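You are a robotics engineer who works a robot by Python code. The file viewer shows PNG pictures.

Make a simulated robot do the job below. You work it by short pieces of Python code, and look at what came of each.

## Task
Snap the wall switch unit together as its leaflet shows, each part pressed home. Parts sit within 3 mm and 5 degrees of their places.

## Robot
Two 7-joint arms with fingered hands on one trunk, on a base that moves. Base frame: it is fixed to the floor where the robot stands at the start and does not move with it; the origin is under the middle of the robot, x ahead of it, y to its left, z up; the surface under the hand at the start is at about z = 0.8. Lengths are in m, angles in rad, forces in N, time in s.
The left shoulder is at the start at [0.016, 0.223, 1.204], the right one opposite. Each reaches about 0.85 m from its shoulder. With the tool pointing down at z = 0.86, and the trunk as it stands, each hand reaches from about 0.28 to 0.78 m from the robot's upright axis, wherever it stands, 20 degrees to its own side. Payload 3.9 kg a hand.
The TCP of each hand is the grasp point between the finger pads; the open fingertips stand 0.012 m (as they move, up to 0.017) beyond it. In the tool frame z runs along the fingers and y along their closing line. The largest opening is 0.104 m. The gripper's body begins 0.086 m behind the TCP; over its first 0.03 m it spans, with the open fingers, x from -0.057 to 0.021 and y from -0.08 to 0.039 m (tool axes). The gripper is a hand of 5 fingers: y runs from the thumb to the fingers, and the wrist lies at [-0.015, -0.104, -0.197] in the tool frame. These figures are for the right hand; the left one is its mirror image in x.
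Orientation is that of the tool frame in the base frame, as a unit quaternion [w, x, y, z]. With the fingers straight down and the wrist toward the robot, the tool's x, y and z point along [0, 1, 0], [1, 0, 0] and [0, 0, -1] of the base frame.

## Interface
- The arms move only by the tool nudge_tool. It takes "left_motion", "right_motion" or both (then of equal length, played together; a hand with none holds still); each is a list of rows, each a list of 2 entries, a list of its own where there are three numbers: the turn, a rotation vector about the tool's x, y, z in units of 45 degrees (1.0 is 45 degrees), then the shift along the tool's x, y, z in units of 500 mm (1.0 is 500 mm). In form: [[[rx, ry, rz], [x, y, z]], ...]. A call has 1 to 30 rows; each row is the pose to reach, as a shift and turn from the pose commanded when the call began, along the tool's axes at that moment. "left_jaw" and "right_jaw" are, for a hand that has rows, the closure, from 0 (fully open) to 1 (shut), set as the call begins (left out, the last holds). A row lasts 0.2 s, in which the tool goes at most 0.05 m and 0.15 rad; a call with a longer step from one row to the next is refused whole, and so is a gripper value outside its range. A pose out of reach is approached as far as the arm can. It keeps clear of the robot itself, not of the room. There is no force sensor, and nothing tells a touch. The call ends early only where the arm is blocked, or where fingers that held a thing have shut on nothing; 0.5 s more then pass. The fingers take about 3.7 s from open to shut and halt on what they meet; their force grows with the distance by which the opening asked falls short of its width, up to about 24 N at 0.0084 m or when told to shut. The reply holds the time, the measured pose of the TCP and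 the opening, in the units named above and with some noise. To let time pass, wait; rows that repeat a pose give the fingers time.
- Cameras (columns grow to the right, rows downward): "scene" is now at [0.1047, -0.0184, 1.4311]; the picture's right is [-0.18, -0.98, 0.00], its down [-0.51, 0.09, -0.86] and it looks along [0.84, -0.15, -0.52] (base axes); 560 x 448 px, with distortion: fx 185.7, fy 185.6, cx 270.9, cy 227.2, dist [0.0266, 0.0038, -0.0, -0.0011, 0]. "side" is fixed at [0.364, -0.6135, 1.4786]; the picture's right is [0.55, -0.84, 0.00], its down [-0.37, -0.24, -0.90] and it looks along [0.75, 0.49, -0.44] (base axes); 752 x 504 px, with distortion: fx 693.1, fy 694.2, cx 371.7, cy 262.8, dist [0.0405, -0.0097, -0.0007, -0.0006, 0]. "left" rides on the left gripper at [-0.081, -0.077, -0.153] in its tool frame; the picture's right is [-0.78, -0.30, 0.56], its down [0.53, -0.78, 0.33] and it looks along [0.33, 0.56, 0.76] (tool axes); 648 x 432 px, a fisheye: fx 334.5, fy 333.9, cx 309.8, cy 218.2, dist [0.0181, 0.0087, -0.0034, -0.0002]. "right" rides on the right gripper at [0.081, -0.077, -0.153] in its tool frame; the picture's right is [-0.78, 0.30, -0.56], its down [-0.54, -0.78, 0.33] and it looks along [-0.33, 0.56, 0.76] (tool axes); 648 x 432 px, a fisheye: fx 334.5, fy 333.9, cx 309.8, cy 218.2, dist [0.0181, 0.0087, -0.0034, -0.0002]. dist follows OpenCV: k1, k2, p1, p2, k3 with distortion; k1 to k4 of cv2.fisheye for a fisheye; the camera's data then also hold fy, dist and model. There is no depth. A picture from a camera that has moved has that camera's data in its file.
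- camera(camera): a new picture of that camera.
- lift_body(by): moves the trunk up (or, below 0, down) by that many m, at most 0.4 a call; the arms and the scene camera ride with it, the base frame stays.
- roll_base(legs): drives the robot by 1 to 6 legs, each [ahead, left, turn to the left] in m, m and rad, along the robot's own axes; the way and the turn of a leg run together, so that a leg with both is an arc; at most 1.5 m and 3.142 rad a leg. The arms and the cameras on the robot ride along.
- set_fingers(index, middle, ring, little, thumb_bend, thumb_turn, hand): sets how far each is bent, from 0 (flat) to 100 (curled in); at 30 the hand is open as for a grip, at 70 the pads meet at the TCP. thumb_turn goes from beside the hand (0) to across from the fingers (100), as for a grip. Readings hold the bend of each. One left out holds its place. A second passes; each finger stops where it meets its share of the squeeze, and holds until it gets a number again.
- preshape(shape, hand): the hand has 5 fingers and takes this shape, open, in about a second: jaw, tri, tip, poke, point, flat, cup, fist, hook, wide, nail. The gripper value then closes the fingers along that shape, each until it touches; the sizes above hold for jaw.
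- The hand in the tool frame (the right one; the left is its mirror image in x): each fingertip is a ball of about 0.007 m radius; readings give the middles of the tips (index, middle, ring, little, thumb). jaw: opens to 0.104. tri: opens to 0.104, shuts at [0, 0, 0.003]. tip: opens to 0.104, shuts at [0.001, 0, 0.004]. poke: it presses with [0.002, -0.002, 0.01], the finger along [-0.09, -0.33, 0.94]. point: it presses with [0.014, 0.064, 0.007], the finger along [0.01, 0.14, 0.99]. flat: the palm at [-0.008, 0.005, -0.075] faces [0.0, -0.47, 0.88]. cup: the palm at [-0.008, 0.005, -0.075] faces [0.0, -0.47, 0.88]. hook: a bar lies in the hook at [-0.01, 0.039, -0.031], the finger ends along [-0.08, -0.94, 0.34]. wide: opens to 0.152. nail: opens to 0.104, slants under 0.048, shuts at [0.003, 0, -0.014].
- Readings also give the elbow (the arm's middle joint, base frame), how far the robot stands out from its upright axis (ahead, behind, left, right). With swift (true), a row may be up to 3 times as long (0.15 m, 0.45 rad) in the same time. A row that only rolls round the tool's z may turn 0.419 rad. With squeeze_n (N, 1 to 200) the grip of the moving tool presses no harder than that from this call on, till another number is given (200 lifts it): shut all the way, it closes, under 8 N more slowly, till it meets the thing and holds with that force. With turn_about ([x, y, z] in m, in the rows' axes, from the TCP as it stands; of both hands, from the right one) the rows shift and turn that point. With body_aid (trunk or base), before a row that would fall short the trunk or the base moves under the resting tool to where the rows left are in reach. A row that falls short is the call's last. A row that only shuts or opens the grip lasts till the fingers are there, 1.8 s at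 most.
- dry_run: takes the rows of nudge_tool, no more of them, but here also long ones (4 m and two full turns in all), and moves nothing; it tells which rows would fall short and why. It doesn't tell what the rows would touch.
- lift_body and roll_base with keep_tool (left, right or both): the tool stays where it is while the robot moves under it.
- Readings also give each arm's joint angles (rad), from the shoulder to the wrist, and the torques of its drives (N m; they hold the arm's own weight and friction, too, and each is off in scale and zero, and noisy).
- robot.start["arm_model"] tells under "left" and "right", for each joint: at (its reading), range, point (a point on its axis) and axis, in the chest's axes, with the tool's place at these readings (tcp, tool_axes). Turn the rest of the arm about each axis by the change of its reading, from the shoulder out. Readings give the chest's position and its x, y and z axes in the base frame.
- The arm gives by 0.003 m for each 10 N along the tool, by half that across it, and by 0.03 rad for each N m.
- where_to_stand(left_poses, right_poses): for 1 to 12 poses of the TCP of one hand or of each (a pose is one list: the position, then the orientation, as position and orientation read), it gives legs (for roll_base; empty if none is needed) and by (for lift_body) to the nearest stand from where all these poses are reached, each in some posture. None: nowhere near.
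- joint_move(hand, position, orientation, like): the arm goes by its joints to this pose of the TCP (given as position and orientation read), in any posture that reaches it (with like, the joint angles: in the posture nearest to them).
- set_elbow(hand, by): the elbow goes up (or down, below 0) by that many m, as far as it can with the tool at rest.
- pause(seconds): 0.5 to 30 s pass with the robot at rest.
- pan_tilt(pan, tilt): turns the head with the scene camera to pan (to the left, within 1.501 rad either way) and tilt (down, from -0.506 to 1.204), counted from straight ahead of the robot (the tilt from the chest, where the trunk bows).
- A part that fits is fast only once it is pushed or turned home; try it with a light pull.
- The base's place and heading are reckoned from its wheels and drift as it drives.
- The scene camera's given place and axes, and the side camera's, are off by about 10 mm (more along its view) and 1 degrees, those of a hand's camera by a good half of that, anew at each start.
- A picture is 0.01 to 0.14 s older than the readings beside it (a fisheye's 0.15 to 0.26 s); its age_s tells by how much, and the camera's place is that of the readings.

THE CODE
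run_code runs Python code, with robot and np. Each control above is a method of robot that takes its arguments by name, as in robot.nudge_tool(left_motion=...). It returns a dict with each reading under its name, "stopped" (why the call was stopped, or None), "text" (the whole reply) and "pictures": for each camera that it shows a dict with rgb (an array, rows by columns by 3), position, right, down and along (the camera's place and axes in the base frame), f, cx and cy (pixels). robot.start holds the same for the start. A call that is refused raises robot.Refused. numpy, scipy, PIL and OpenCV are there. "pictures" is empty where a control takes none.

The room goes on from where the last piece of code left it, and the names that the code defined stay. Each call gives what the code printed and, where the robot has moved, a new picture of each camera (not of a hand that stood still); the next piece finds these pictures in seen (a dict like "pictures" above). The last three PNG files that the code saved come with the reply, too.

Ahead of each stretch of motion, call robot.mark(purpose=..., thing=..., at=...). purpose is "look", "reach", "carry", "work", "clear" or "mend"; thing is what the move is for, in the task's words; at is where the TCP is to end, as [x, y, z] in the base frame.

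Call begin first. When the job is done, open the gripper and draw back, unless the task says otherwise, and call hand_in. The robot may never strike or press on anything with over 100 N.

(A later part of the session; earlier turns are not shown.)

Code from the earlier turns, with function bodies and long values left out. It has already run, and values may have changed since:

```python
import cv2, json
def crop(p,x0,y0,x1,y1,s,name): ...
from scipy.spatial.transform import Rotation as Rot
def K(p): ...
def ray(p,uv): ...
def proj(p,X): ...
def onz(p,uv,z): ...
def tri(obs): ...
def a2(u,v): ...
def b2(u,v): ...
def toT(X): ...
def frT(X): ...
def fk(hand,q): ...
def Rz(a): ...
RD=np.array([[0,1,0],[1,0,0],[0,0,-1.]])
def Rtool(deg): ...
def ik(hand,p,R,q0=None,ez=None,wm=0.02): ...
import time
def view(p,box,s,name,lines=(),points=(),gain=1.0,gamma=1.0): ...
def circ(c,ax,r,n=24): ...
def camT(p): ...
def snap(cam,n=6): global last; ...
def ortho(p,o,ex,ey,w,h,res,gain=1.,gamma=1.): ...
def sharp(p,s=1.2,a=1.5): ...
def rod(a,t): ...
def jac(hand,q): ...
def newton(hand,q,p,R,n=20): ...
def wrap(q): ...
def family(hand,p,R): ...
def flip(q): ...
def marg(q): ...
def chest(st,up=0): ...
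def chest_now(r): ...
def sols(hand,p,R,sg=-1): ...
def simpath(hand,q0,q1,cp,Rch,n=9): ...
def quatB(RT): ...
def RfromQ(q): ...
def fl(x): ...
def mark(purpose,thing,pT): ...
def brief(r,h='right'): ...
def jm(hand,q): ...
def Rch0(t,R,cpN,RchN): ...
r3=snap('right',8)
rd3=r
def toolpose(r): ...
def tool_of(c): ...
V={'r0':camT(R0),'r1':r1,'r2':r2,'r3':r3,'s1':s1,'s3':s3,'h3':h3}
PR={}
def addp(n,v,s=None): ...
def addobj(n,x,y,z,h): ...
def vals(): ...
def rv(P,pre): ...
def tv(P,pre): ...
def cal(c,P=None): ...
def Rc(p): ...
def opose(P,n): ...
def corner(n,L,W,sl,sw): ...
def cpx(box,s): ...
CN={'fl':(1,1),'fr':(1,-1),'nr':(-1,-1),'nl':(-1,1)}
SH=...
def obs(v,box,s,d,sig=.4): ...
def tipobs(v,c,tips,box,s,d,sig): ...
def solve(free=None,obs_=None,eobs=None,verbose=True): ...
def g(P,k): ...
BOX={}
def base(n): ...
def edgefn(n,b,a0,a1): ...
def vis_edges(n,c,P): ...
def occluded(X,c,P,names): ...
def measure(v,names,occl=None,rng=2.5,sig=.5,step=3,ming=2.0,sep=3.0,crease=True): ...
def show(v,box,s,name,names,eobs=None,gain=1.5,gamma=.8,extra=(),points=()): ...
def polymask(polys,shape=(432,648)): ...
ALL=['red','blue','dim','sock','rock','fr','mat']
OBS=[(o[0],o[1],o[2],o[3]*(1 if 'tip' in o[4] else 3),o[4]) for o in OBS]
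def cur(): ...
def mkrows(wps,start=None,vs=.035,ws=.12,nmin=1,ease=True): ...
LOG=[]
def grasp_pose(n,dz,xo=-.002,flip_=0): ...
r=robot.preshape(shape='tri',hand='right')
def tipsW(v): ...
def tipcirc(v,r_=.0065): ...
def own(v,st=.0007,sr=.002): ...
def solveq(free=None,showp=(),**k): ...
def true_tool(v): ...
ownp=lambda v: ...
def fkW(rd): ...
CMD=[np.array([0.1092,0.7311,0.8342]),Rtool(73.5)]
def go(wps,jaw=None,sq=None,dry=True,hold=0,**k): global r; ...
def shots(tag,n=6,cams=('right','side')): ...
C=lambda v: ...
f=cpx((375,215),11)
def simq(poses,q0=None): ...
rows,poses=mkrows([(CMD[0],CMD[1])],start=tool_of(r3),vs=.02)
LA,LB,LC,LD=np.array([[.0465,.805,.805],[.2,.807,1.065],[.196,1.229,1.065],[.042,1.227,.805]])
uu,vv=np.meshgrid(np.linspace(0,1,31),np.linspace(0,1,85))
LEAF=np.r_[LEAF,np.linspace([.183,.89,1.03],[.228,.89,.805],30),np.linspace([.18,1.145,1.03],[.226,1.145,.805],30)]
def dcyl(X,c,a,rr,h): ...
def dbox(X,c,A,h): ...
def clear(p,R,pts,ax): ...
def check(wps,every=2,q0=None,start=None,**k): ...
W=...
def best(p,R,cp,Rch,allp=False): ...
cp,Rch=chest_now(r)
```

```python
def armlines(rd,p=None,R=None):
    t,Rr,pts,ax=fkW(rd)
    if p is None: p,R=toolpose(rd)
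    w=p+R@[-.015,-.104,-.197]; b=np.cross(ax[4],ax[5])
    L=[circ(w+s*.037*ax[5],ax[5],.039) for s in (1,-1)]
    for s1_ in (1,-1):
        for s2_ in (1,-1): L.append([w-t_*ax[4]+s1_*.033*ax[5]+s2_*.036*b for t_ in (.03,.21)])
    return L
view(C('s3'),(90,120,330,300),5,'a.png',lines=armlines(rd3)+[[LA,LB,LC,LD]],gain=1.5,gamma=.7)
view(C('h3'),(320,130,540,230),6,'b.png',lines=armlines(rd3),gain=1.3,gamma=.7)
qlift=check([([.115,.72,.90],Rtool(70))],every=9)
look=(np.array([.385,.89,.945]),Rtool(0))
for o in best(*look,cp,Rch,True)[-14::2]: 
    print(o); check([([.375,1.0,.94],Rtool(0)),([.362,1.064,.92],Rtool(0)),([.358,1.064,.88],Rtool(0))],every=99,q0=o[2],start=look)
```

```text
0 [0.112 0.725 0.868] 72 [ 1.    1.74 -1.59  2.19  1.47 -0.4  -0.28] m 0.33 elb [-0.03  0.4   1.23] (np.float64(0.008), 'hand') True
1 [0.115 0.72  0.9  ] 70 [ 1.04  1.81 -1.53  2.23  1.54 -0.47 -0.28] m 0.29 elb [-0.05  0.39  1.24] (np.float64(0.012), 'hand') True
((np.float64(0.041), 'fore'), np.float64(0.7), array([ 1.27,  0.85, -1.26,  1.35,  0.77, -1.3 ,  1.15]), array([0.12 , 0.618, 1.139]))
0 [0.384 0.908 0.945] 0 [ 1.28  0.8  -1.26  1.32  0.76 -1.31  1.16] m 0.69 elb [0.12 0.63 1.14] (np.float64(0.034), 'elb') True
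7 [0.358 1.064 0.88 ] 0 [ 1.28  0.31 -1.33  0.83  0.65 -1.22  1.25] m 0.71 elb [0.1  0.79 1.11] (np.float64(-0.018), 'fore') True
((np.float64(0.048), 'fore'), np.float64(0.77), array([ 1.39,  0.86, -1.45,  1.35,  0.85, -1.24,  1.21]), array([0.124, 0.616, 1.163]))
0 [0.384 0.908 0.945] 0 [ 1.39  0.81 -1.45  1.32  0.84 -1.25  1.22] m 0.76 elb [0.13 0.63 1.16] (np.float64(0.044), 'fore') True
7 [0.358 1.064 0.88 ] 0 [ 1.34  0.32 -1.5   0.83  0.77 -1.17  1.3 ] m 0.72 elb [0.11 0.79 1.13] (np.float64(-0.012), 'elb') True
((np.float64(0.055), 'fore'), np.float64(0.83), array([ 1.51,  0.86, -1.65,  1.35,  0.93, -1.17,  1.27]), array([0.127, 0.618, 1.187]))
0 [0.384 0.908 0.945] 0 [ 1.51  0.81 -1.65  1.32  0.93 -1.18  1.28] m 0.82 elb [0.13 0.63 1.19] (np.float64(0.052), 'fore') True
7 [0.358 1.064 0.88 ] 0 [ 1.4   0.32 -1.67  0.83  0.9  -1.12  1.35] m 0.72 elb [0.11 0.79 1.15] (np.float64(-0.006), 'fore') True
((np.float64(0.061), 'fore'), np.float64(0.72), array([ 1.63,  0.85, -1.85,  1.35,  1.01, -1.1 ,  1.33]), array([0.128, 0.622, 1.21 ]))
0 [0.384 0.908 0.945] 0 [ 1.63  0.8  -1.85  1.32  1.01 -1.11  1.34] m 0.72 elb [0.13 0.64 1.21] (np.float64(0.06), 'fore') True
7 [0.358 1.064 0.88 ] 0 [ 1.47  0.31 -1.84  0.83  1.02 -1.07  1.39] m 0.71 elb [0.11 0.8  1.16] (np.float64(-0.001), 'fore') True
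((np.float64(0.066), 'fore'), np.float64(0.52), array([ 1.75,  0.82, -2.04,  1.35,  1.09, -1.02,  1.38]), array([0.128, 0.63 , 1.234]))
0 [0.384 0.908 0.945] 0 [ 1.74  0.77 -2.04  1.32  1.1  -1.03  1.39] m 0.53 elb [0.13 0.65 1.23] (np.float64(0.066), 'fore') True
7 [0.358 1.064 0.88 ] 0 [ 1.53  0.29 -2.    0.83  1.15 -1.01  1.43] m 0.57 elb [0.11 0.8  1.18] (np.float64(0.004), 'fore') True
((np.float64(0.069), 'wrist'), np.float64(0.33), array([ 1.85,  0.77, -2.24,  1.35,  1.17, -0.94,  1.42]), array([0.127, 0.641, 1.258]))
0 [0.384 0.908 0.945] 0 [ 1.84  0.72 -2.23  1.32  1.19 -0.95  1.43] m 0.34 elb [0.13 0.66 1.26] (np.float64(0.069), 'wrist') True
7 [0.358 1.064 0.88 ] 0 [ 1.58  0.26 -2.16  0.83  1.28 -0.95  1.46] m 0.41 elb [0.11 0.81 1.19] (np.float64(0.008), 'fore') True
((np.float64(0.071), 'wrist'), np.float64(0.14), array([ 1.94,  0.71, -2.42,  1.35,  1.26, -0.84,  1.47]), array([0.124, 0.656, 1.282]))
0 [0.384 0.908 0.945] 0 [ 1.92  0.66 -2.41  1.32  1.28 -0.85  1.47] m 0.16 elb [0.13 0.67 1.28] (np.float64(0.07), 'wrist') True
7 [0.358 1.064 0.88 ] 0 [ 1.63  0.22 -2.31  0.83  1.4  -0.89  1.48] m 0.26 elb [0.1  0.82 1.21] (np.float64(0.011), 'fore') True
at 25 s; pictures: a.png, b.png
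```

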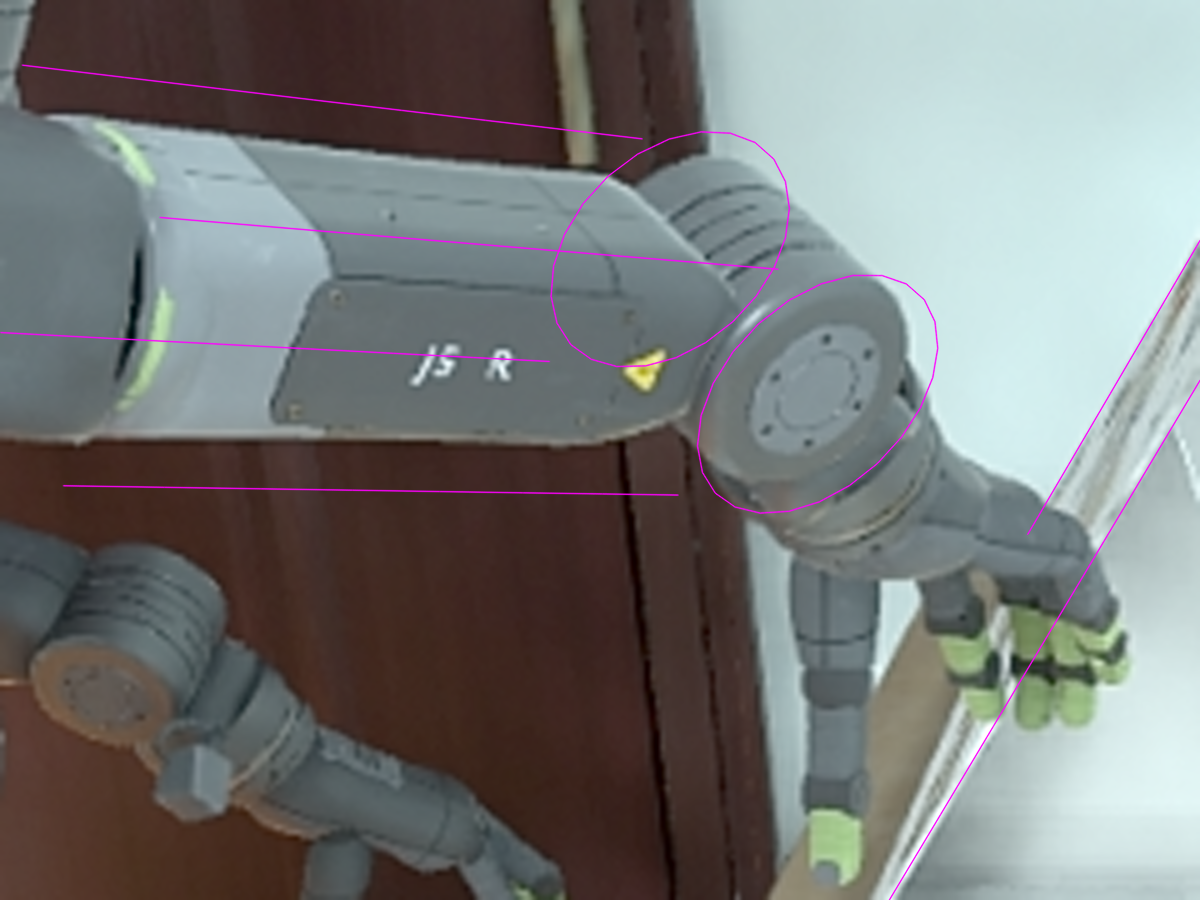

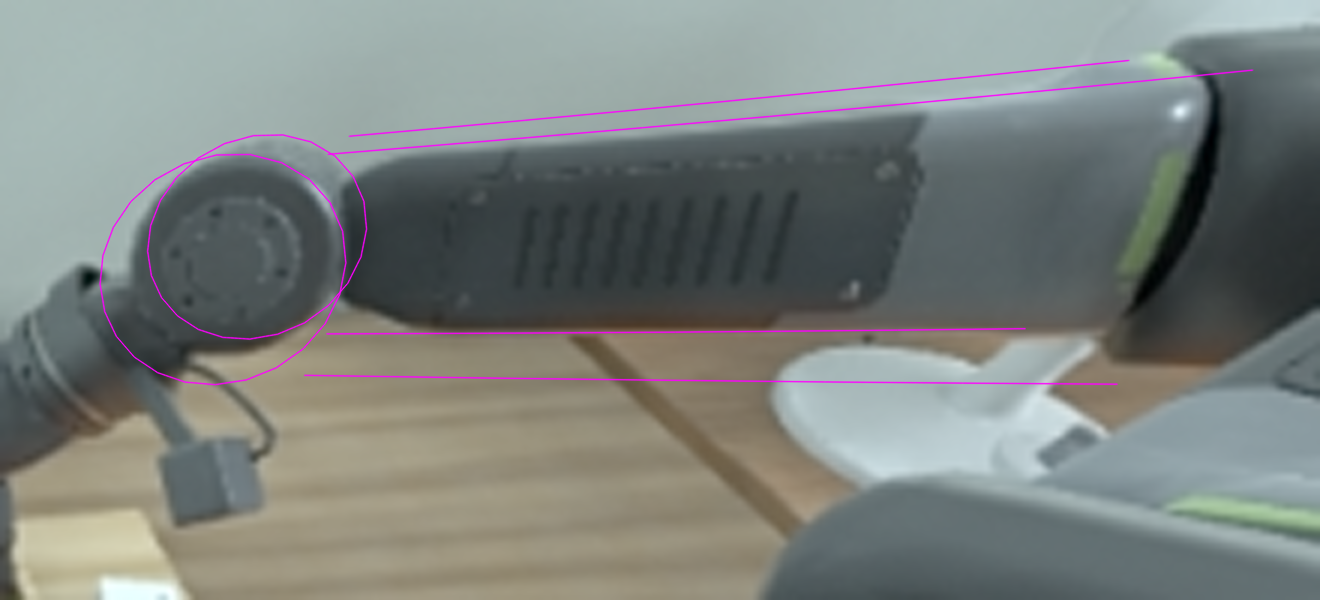

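```python
def jcheck(q0,q1,n=11):
    cp,Rch=chest_now(r)
    for s in np.linspace(0,1,n):
        t,R,pts,ax=fk('right',np.array(q0)*(1-s)+np.array(q1)*s); t=Rch@t+cp; R=Rch@R
        print(round(s,2),t.round(3),Rot.from_matrix(R@RD.T).as_euler('zyx',degrees=True).round(),clear(t,R,pts@Rch.T+cp,ax@Rch.T))
qlook=[1.83,0.78,-2.2,1.35,1.16,-0.95,1.41]
qlift=check([([.11,.725,.87],Rtool(73)),([.20,.68,.94],Rtool(50)),([.33,.70,.95],Rtool(20))],every=9)
jcheck(qlift,qlook)
```

```text
0 [0.109 0.727 0.855] 73 [ 0.99  1.71 -1.61  2.16  1.46 -0.37 -0.3 ] m 0.35 elb [-0.03  0.4   1.22] (np.float64(0.005), 'hand') True
9 [0.318 0.695 0.95 ] 23 [ 1.14  1.54 -1.3   1.78  1.16 -0.84  0.62] m 0.73 elb [0.02 0.43 1.2 ] (np.float64(0.052), 'cam') True
10 [0.33 0.7  0.95] 20 [ 1.15  1.5  -1.29  1.74  1.13 -0.88  0.67] m 0.77 elb [0.02 0.44 1.19] (np.float64(0.047), 'cam') True
0.0 [0.33 0.7  0.95] [20. -0.  0.] (np.float64(0.047), 'cam')
0.1 [0.33  0.726 0.934] [18.  3.  2.] (np.float64(0.03), 'cam')
0.2 [0.33  0.752 0.921] [16.  5.  3.] (np.float64(0.023), 'cam')
0.3 [0.331 0.777 0.911] [14.  7.  4.] (np.float64(0.027), 'cam')
0.4 [0.333 0.801 0.905] [13.  8.  5.] (np.float64(0.032), 'cam')
0.5 [0.336 0.822 0.902] [11.  9.  5.] (np.float64(0.038), 'cam')
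0.6 [0.341 0.841 0.902] [9. 8. 4.] (np.float64(0.044), 'wrist')
0.7 [0.348 0.857 0.906] [7. 7. 3.] (np.float64(0.042), 'wrist')
0.8 [0.358 0.871 0.914] [5. 6. 2.] (np.float64(0.047), 'wrist')
0.9 [0.37  0.882 0.926] [3. 3. 1.] (np.float64(0.056), 'fore')
1.0 [0.385 0.891 0.944] [0. 0. 0.] (np.float64(0.069), 'wrist')
at 25 s; pictures: none, as the robot has not moved
```

```python
W=[([.110,.724,.88],Rtool(73)),([.22,.69,.94],Rtool(45)),([.37,.75,.95],Rtool(12)),([.385,.89,.945],Rtool(0))]
check(W,vs=.04,ws=.13,every=3)
mark('carry','red switch module',[.358,1.064,.88])
go(W,vs=.04,ws=.13)
r=robot.set_elbow(hand='right',by=float(1.25-toT(r['right_elbow'])[2])); brief(r)
def logr(): LOG.append({**{k:v for k,v in r.items() if k!='pictures'},'cmd':(CMD[0].copy(),CMD[1].copy())})
logr(); shots('7')
```

```text
0 [0.108 0.727 0.857] 73 [ 0.99  1.72 -1.61  2.17  1.47 -0.38 -0.31] m 0.34 elb [-0.03  0.4   1.22] (np.float64(0.006), 'hand') True
3 [0.172 0.704 0.927] 57 [ 1.09  1.8  -1.45  2.13  1.52 -0.56 -0.08] m 0.38 elb [-0.05  0.39  1.23] (np.float64(0.031), 'hand') True
6 [0.26  0.688 0.944] 36 [ 1.13  1.69 -1.36  1.94  1.31 -0.7   0.36] m 0.58 elb [-0.02  0.4   1.22] (np.float64(0.091), 'cam') True
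9 [0.362 0.735 0.95 ] 15 [ 1.2   1.34 -1.29  1.62  1.04 -0.98  0.77] m 0.89 elb [0.06 0.47 1.18] (np.float64(0.048), 'cam') True
12 [0.388 0.846 0.947] 2 [ 1.28  0.97 -1.29  1.42  0.83 -1.23  1.1 ] m 0.77 elb [0.11 0.58 1.15] (np.float64(0.062), 'fore') True
14 [0.385 0.89  0.945] 0 [ 1.3   0.85 -1.3   1.35  0.79 -1.29  1.17] m 0.72 elb [0.12 0.62 1.14] (np.float64(0.043), 'fore') True
t 29.2 stop None | right [0.3877 0.8884 0.9451] ypr [ 0.13  0.06 -0.22] w 0.0406 bend [55.0, 54.0, 100.0, 100.0, 54.0, 100.0] 
  q [1.318, 0.869, -1.328, 1.368, 0.805, -1.283, 1.171] elb [0.122 0.616 1.149] tq [14.81, 5.4, 7.91, 1.03, -0.54, 0.62, 0.18] chest [-0.3513  0.8461  1.2046]
  rows 15 cmd [0.385 0.89  0.945] cam err [ 2.2 -1.6 -1. ] read err [ 2.7 -1.6  0.1] deg [-0.16  0.04  0.14] 
  tips [[0.0091, 0.0269, 0.0044], [-0.0078, 0.0269, 0.0039], [0.0003, -0.0304, 0.0033]]
t 30.8 stop None | right [0.3872 0.8884 0.9447] ypr [ 0.13 -0.06 -0.25] w 0.041 bend [54.0, 55.0, 100.0, 100.0, 55.0, 100.0] 
  q [1.808, 0.812, -2.145, 1.368, 1.126, -0.984, 1.4] elb [0.129 0.633 1.245] tq [15.09, 1.09, 7.54, -1.83, -0.48, 0.32, 0.14] chest [-0.3508  0.8469  1.2058]
at 31 s; pictures: scene, right, side
```

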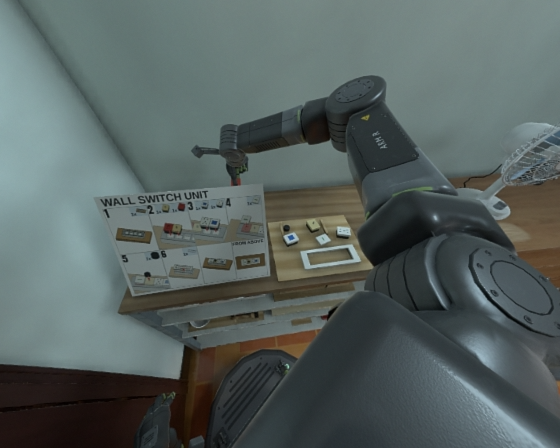

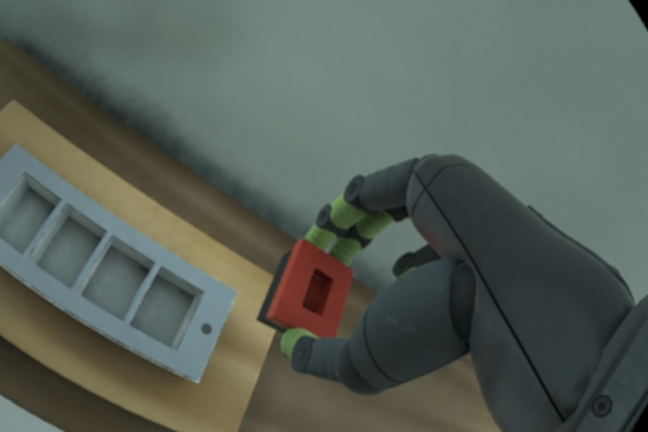

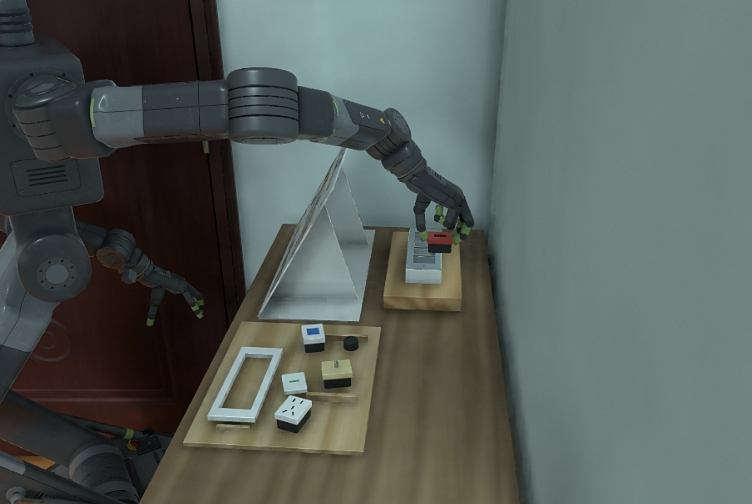

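```python
view(V['r7'],(0,90,290,432),4,'a.png',gain=1.6,gamma=.9)
view(V['r7'],(240,180,420,400),5,'b.png',gain=1.6,gamma=.7)
view(C('s7'),(385,190,485,315),10,'c.png',gain=1.3,gamma=.8,lines=tipcirc('s7'));
```

```text
at 31 s; pictures: a.png, b.png, c.png
```

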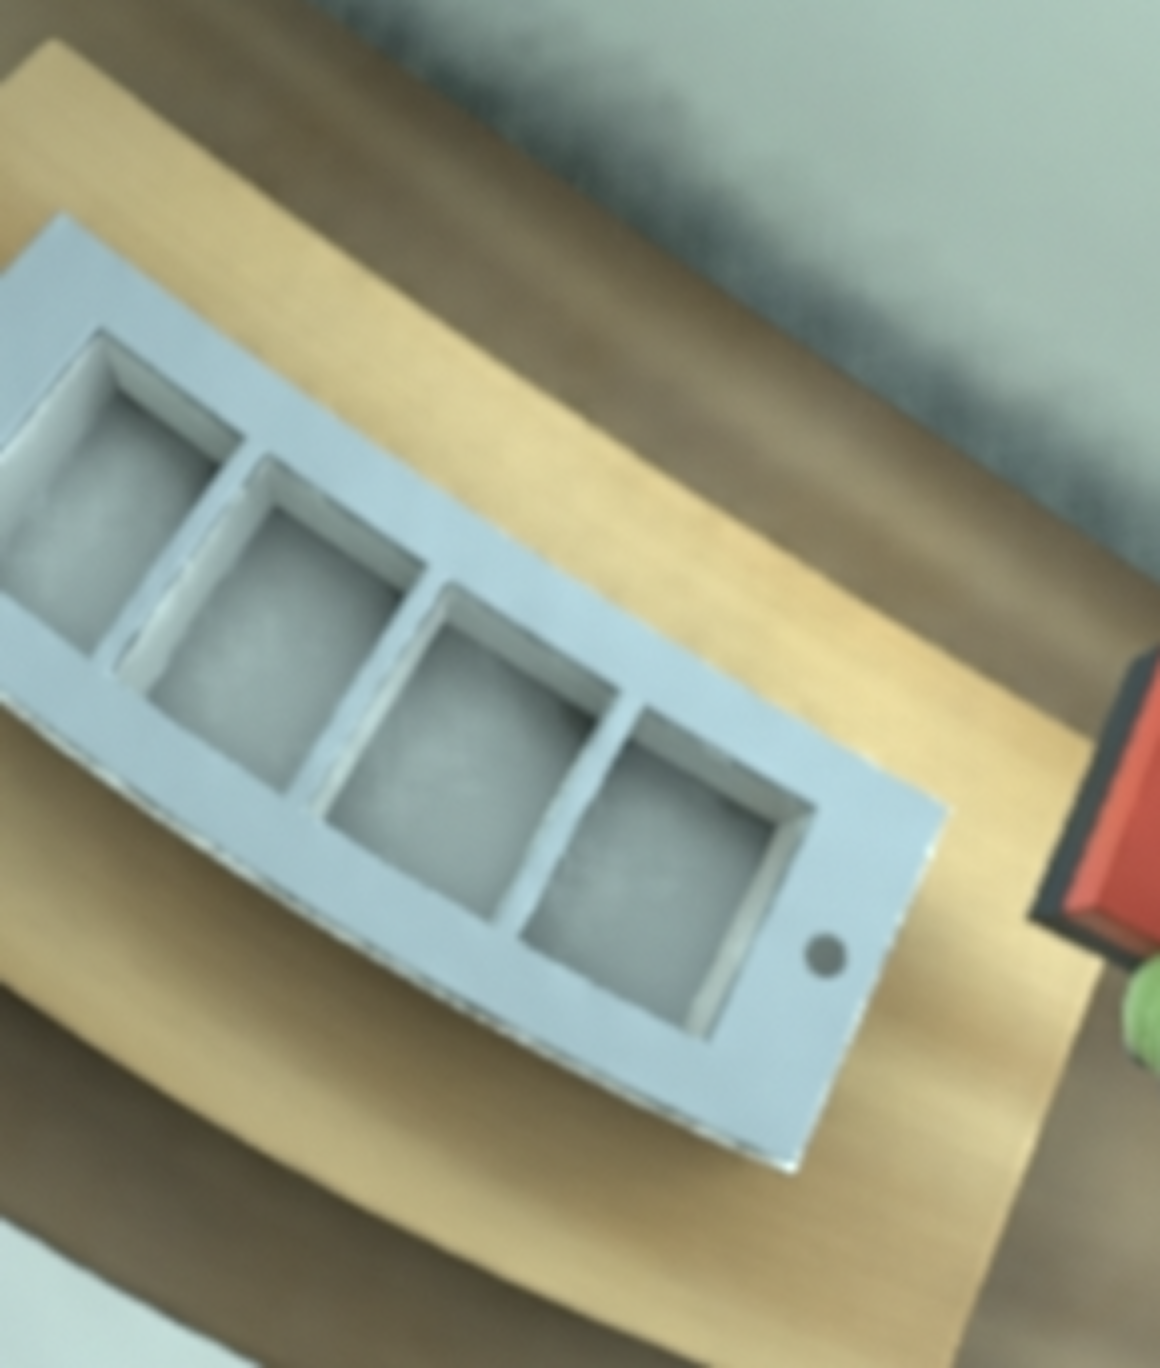

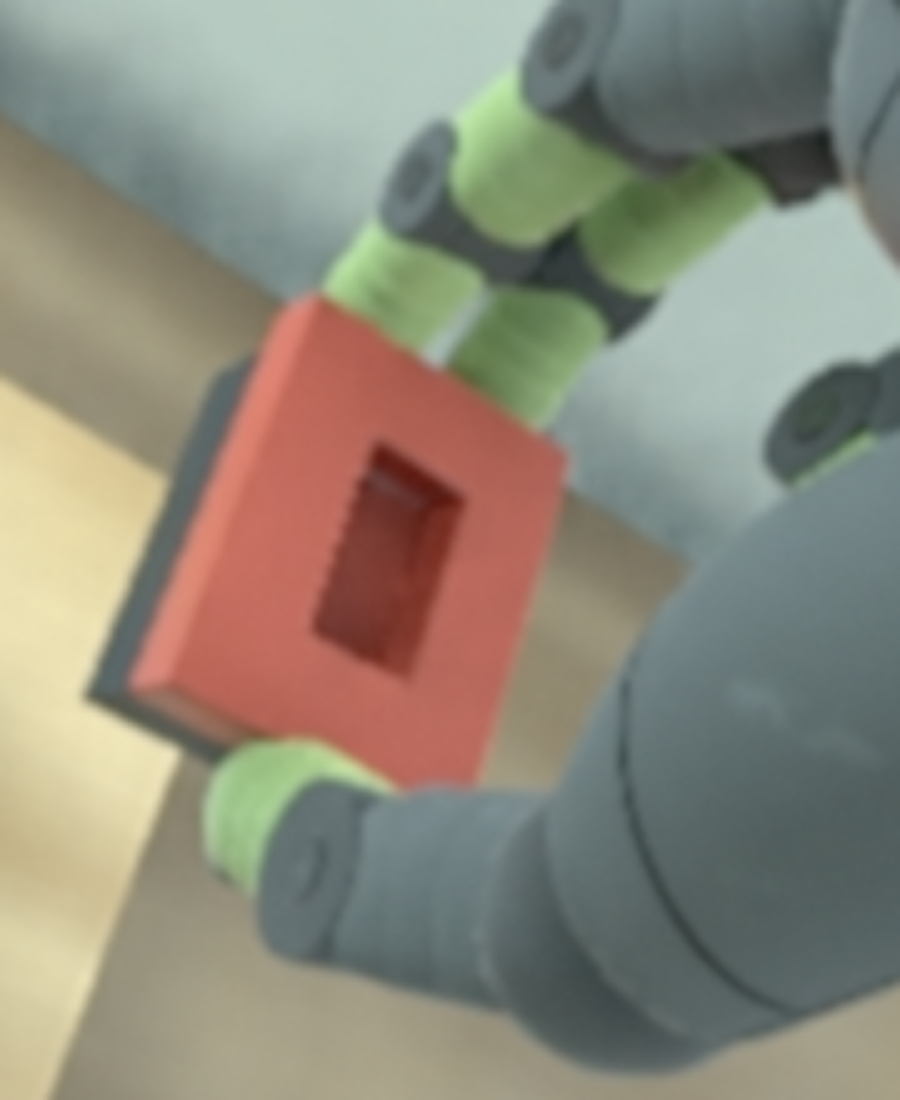

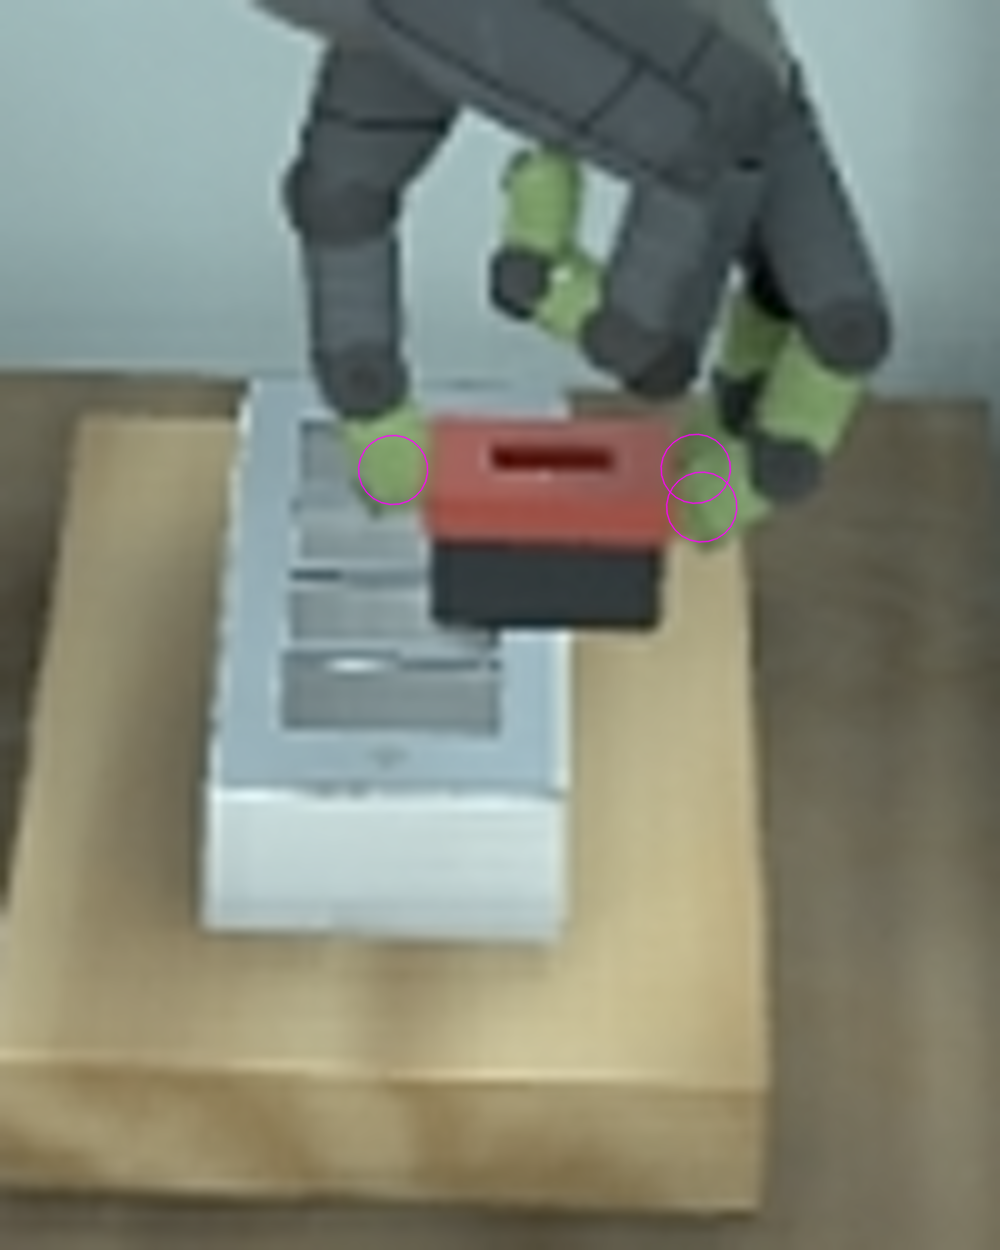

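```python
addobj('unit',.358,1.007,.864,89.6); addobj('board',.3573,1.005,.832,89.6)
for n,v in dict(UL=.196,UW=.071,UH=.032,SL=.034,SW=.044,PIT=.038,BDL=.3,BDW=.15,BDH=.029).items(): addp(n,v,.02)
BOX['unit']=[('UL','UW',0.,lambda P:-P['UH'],'box')]+[('SL','SW',0.,0.,'rect',lambda P,k=k:k*P['PIT']) for k in (1.5,.5,-.5,-1.5)]
BOX['board']=[('BDL','BDW',0.,lambda P:-P['BDH'],'box')]
SH['unit']=('unit','UL','UW'); SH['board']=('board','BDL','BDW')
def slotc(k,sl,sw):
    def f(P):
        p,R=opose(P,'unit'); return p+R@[(2.5-k)*P['PIT']+sl*P['SL']/2,sw*P['SW']/2,0]
    return f
obs('r7',(0,90),4,dict(unit_fr=(64,211),unit_nr=(951,805),unit_nl=(796,1174),board_fr=(54,35)),1.)
f=cpx((0,90),4)
for k,c,uv in [(1,'fr',(101,327)),(1,'nr',(247,438)),(1,'nl',(90,658)),(2,'fr',(268,453)),(2,'nr',(429,565)),(2,'nl',(285,795)),(3,'fr',(451,580)),(3,'nr',(622,690)),(3,'nl',(494,924)),(4,'fr',(646,705)),(4,'nr',(820,807)),(4,'nl',(708,1042)),(4,'fl',(518,938))]:
    OBS.append(('r7',slotc(k,*CN[c]),f(*uv),.7,'slot'))
obs('s1',(375,215),11,dict(unit_nl=(338,592),unit_nr=(738,603),unit_fr=(737,153),unit_fl=(380,145),board_nl=(90,888),board_nr=(957,917),board_fr=(920,205),board_fl=(197,183)),1.)
def held(n,tag,like=None):
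    p,R=true_tool('r'+tag); nm=f'{n}@{tag}'
    if like is None: pp,RR=p,R@RD.T
    else:
        a,A=inhand(like); pp,RR=p+R@a,R@A
    e=Rot.from_matrix(RR).as_euler('ZYX'); addobj(nm,*pp,np.degrees(e[0])); addp(nm+'_p',e[1],.1); addp(nm+'_q',e[2],.1); return nm
def inhand(nm):
    p,R=true_tool('r'+nm.split('@')[1]); q,Q=opose(vals(),nm); return R.T@(q-p),R.T@Q
objp=lambda n:[k for k in PR if k.startswith(n+'_')]
solve(objp('unit')+objp('board')+['UL','UW','SL','SW','PIT','BDL','BDW'],eobs=[])
GRIPMASK=polymask([[(276,340),(284,322),(305,323),(325,333),(348,332),(365,295),(392,270),(395,240),(425,148),(470,150),(648,290),(648,432),(470,432),(465,362),(375,402),(290,378)]])
V['r6']['mask']=GRIPMASK|polymask([[(300,240),(320,200),(350,170),(425,148),(420,230),(352,270)]]); V['r7']['mask']=GRIPMASK
n7=held('red','7'); n6=held('red','6')
V['s7']['mask']=polymask([[(410,190),(480,190),(480,246),(455,246),(455,229),(429,229),(429,243),(410,243)]],(504,752))
for rng in (5,3):
    E=measure('r7',[n7],rng=rng)+measure('s7',[n7],rng=min(rng,3))+measure('r6',[n6],rng=rng); solve(objp(n7)+objp(n6),[],E,verbose=False)
for v in ('r3','r4','r5'):
    for i in range(3): PR[f'o{v}_t{i}'][2]=.001; PR[f'o{v}_r{i}'][2]=.0025
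REST=['blue','dim','sock','rock','fr','mat']; UB=['unit','board']
MEAS={'r0':ALL,'r1':ALL,'r2':ALL,'r3':ALL,'r4':ALL,'r5':ALL,'r6':REST+[n6],'s1':ALL+UB,'r7':UB+[n7],'s7':[n7]}
t0=time.time()
for it in range(2):
    EOBS=sum([measure(v,n,rng=(3.5 if v=='r6' else 2.5) if it==0 else 1.5) for v,n in MEAS.items()],[])
    solveq(showp=('he_','sd_','unit','board','red','U','S','PIT','M','B','R','or6','or7') if it else ())
print(time.time()-t0)
show('r7',(0,130,370,400),4,'a.png',UB+[n7]); show('s7',(385,210,485,315),10,'b.png',UB+[n7],gain=1.3);
```

```text
rms {'s3': 0.33, 'r7': 0.35, 'r4': 0.52, 'h3': 0.42, 'r3': 0.7, 'r1': 0.48, 'r2': 0.68, 's4': 0.24, 'r0': 0.66, 's1': 0.38}
unit_x=357.1±0.2 unit_y=1002.3±0.2 unit_z=865.5±1.1 unit_h=89.61°±0.13 board_x=357.0±0.9 board_y=1002.6±3.6 board_z=832.8±2.5 board_h=89.67°±0.35 UL=192.6±1.3 UW=69.9±0.9 SL=34.0±0.3 SW=44.2±0.4 PIT=38.4±0.2 BDL=298.2±3.7 BDW=149.4±2.0
rms {'h3': 0.42, 'r0': 0.68, 'r0_e': 0.37, 'r1': 0.49, 'r1_e': 0.5, 'r2': 0.68, 'r2_e': 0.21, 'r3': 0.7, 'r3_e': 0.24, 'r4': 0.46, 'r4_e': 0.28, 'r5_e': 0.23, 'r6_e': 0.33, 'r7': 0.4, 'r7_e': 0.48, 's1': 0.38, 's1_e': 0.44, 's3': 0.34, 's4': 0.28, 's7_e': 0.5}

rms {'h3': 0.42, 'r0': 0.66, 'r0_e': 0.26, 'r1': 0.47, 'r1_e': 0.27, 'r2': 0.7, 'r2_e': 0.21, 'r3': 0.71, 'r3_e': 0.23, 'r4': 0.48, 'r4_e': 0.2, 'r5_e': 0.23, 'r6_e': 0.23, 'r7': 0.4, 'r7_e': 0.42, 's1': 0.38, 's1_e': 0.28, 's3': 0.33, 's4': 0.27, 's7_e': 0.44}
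he_t0=-3.5 he_r0=0.28° sd_t0=-5.2 sd_r0=-0.32° he_t1=-2.6 he_r1=0.06° sd_t1=-3.5 sd_r1=0.22° he_t2=11.2 he_r2=0.37° sd_t2=-9.2 sd_r2=0.46° red_x=108.5 red_y=729.2 red_z=836.1 red_h=73.42° ML=46.9 MW=37.1 BS=20.5 RL=49.9 RW=36.0 RT=8.9 BL=42.7 BW=32.5 RKT=3.2 RH=26.5 MH=27.3 or6_t0=-0.1 or6_r0=0.02° or6_t1=0.5 or6_r1=0.03° or6_t2=-0.5 or6_r2=0.01° or7_t0=-0.1 or7_r0=0.10° or7_t1=-0.2 or7_r1=-0.29° or7_t2=-0.2 or7_r2=0.01° unit_x=358.0 unit_y=1003.2 unit_z=866.5 unit_h=89.59° board_x=357.9 board_y=1003.9 board_z=832.7 board_h=89.50° UL=192.8 UW=70.4 UH=32.9 SL=34.1 SW=44.6 PIT=38.3 BDL=300.8 BDW=150.1 BDH=27.8 red@7_x=385.7 red@7_y=889.9 red@7_z=945.0 red@7_h=-0.47° red@7_p=-0.60° red@7_q=-0.71° red@6_x=108.2 red@6_y=728.1 red@6_z=836.5 red@6_h=73.78° red@6_p=-0.19° red@6_q=0.39°
33.376264810562134
at 31 s; pictures: a.png, b.png
```

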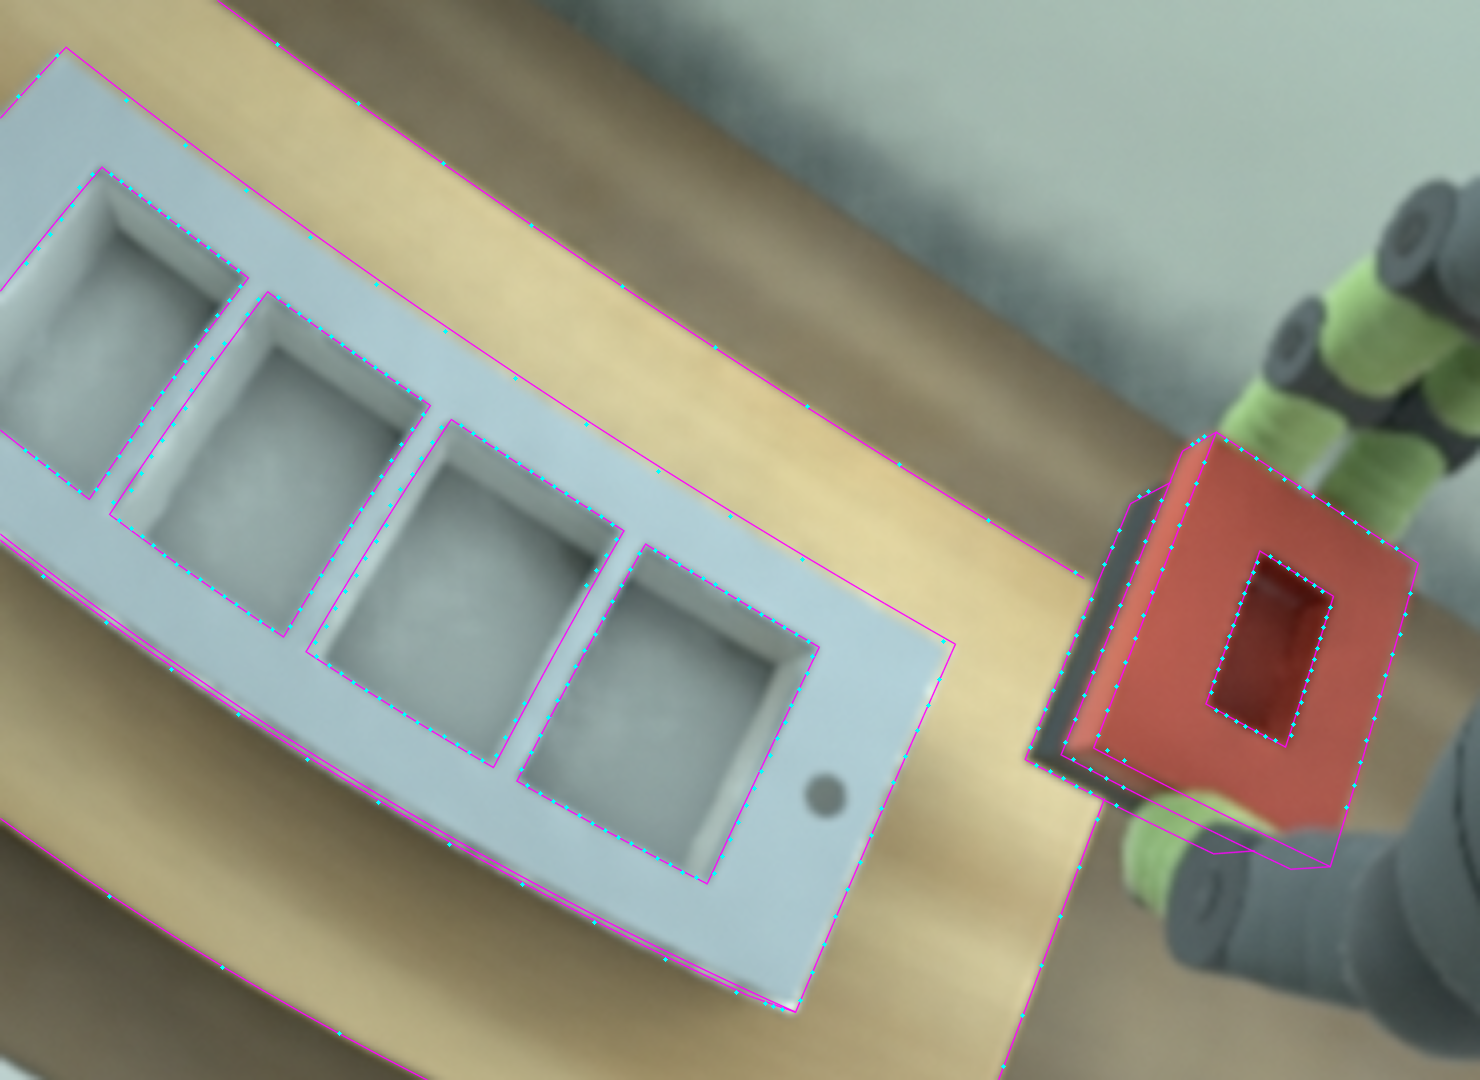

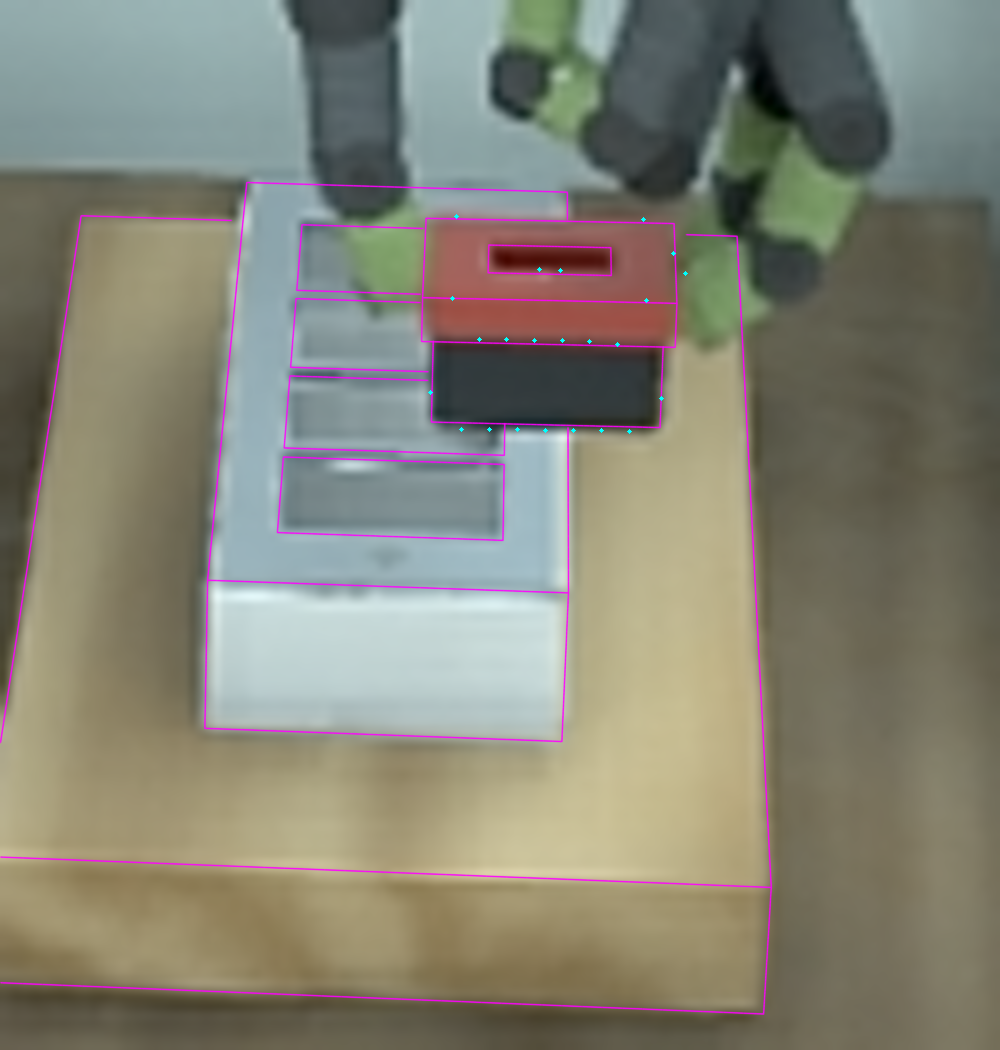

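```python
def slotpose(k,top):
    P=vals(); p,R=opose(P,'unit'); return p+R@[(2.5-k)*P['PIT'],0,top],Rz(P['unit_h']-np.pi/2)
def cmd_for(nm,pose,usetilt=1.0):
    v='r'+nm.split('@')[1]; pt,Rt=true_tool(v); pc,Rcm=V[v]['rd']['cmd']; q,Q=opose(vals(),nm)
    w=Rot.from_matrix(pose[1]@Q.T).as_rotvec(); w[:2]*=usetilt; D=Rot.from_rotvec(w).as_matrix()
    pn=pose[0]-D@(q-pt); return pn+(pc-pt),D@Rcm
print(inhand(n7),inhand(n6))
T1=cmd_for(n7,slotpose(1,.036),.5)
W=[([.378,1.02,.935],Rtool(0)),T1]; check(W,vs=.03,every=1)
go(W,vs=.03); shots('8',cams=('right','side','scene'))
def clr(): 
    t,Rr,pts,ax=fkW(r); return clear(*toolpose(r),pts,ax)
print(clr())
```

```text
(array([ 0.0007, -0.001 , -0.0004]), array([[-0.0098,  0.9999,  0.0114],
       [ 0.9999,  0.0099, -0.0051],
       [-0.0052,  0.0114, -0.9999]])) (array([ 0.0003, -0.0017, -0.0006]), array([[ 0.0049,  1.    , -0.0082],
       [ 1.    , -0.005 , -0.0046],
       [-0.0046, -0.0082, -1.    ]]))
0 [0.385 0.905 0.945] 0 [ 1.8   0.77 -2.14  1.34  1.14 -0.99  1.41] m 0.43 elb [0.13 0.65 1.25] (np.float64(0.069), 'wrist') True
1 [0.384 0.933 0.944] 0 [ 1.77  0.69 -2.12  1.27  1.16 -1.    1.42] m 0.44 elb [0.13 0.67 1.24] (np.float64(0.068), 'wrist') True
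2 [0.383 0.961 0.942] 0 [ 1.75  0.61 -2.11  1.2   1.18 -1.01  1.42] m 0.46 elb [0.13 0.7  1.24] (np.float64(0.066), 'elb') True
3 [0.381 0.989 0.94 ] 0 [ 1.72  0.53 -2.09  1.12  1.2  -1.02  1.42] m 0.47 elb [0.13 0.73 1.23] (np.float64(0.062), 'elb') True
4 [0.378 1.017 0.936] 0 [ 1.69  0.45 -2.08  1.03  1.22 -1.02  1.41] m 0.49 elb [0.13 0.75 1.23] (np.float64(0.056), 'elb') True
5 [0.371 1.041 0.924] 0 [ 1.66  0.38 -2.07  0.96  1.23 -1.02  1.42] m 0.49 elb [0.12 0.78 1.22] (np.float64(0.045), 'fore') True
6 [0.362 1.054 0.91 ] 0 [ 1.63  0.34 -2.07  0.93  1.22 -1.01  1.44] m 0.49 elb [0.12 0.79 1.21] (np.float64(0.031), 'fore') True
7 [0.358 1.061 0.903] 0 [ 1.61  0.32 -2.07  0.92  1.22 -1.01  1.46] m 0.49 elb [0.12 0.8  1.2 ] (np.float64(0.024), 'fore') True
t 33.1 stop None | right [0.3613 1.0599 0.9007] ypr [-0.23  0.31  0.19] w 0.041 bend [55.0, 55.0, 100.0, 100.0, 55.0, 100.0] 
  q [1.616, 0.314, -2.086, 0.911, 1.223, -1.009, 1.463] elb [0.12  0.798 1.202] tq [19.82, 3.02, 5.56, -2.41, -0.53, 0.4, 0.16] chest [-0.3522  0.848   1.206 ]
  rows 8 cmd [0.3577 1.0608 0.9025] cam err [ 2.7  0.1 -0.4] read err [ 3.6 -0.9 -1.8] deg [-0.14 -0.13 -0.47] 
  tips [[0.0091, 0.0269, 0.0044], [-0.0094, 0.0275, 0.0038], [-0.0001, -0.0301, 0.0033]]
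(np.float64(0.025), 'fore')
at 33 s; pictures: scene, right, side
```

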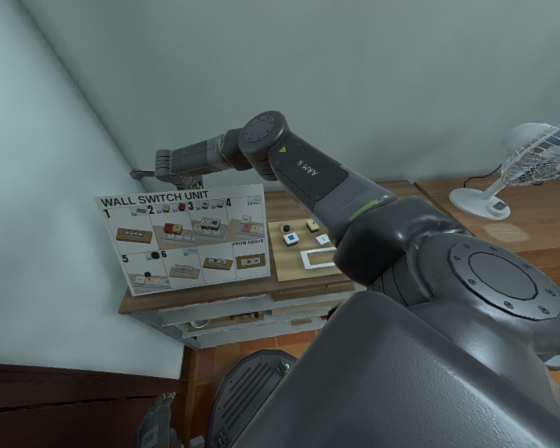

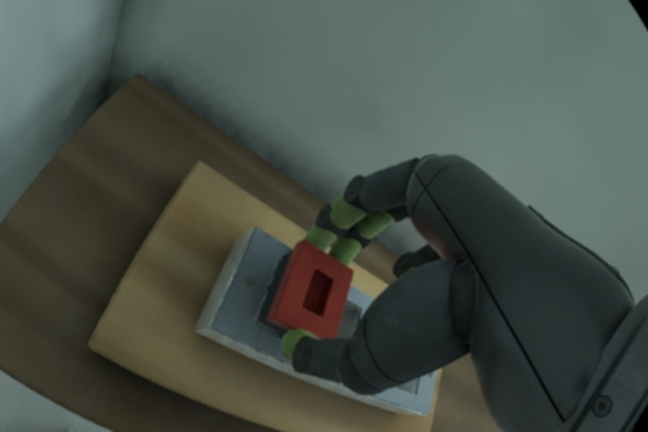

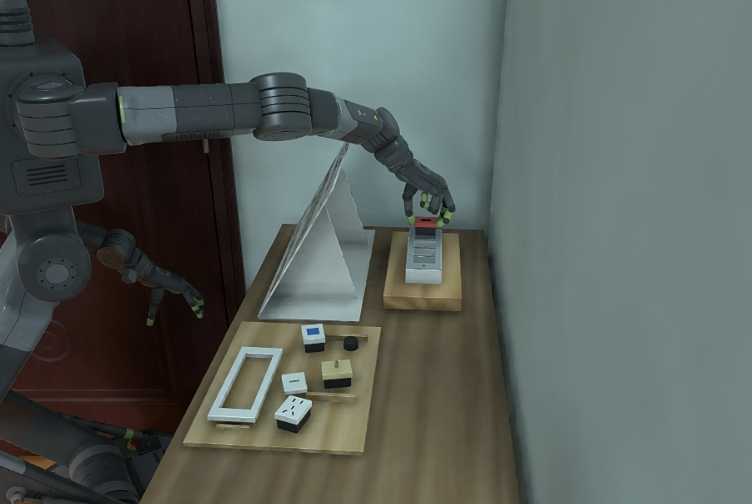

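```python
for n,v in dict(PL=.191,PW=.068,PT=.001).items(): addp(n,v,.003 if n!='PT' else .0005)
PR['UL'][0]=.195; PR['UW'][0]=.0712
BOX['unit']=[('UL','UW',lambda P:-P['PT'],lambda P:-P['UH'],'box'),('PL','PW',0.,0.,'rect')]+[('SL','SW',0.,0.,'rect',lambda P,k=k:k*P['PIT']) for k in (1.5,.5,-.5,-1.5)]
V['r8']['mask']=GRIPMASK
n8=held('red','8',n7)
def sidemask(tag):
    c=C('s'+tag); u=proj(c,tipsW('s'+tag)); m=np.zeros((504,752),np.uint8)
    for i in (0,1,4): cv2.circle(m,tuple(np.round(u[i]).astype(int).tolist()),5,1,-1)
    V['s'+tag]['mask']=m>0
sidemask('8')
view(V['r8'],(180,210,440,425),6,'a.png',gain=1.9,gamma=.8)
show('r8',(180,210,440,425),6,'b.png',UB+[n8],gain=1.9); show('s8',(395,195,460,290),12,'c.png',UB+[n8],gain=1.3);
```

```text
at 33 s; pictures: a.png, b.png, c.png
```

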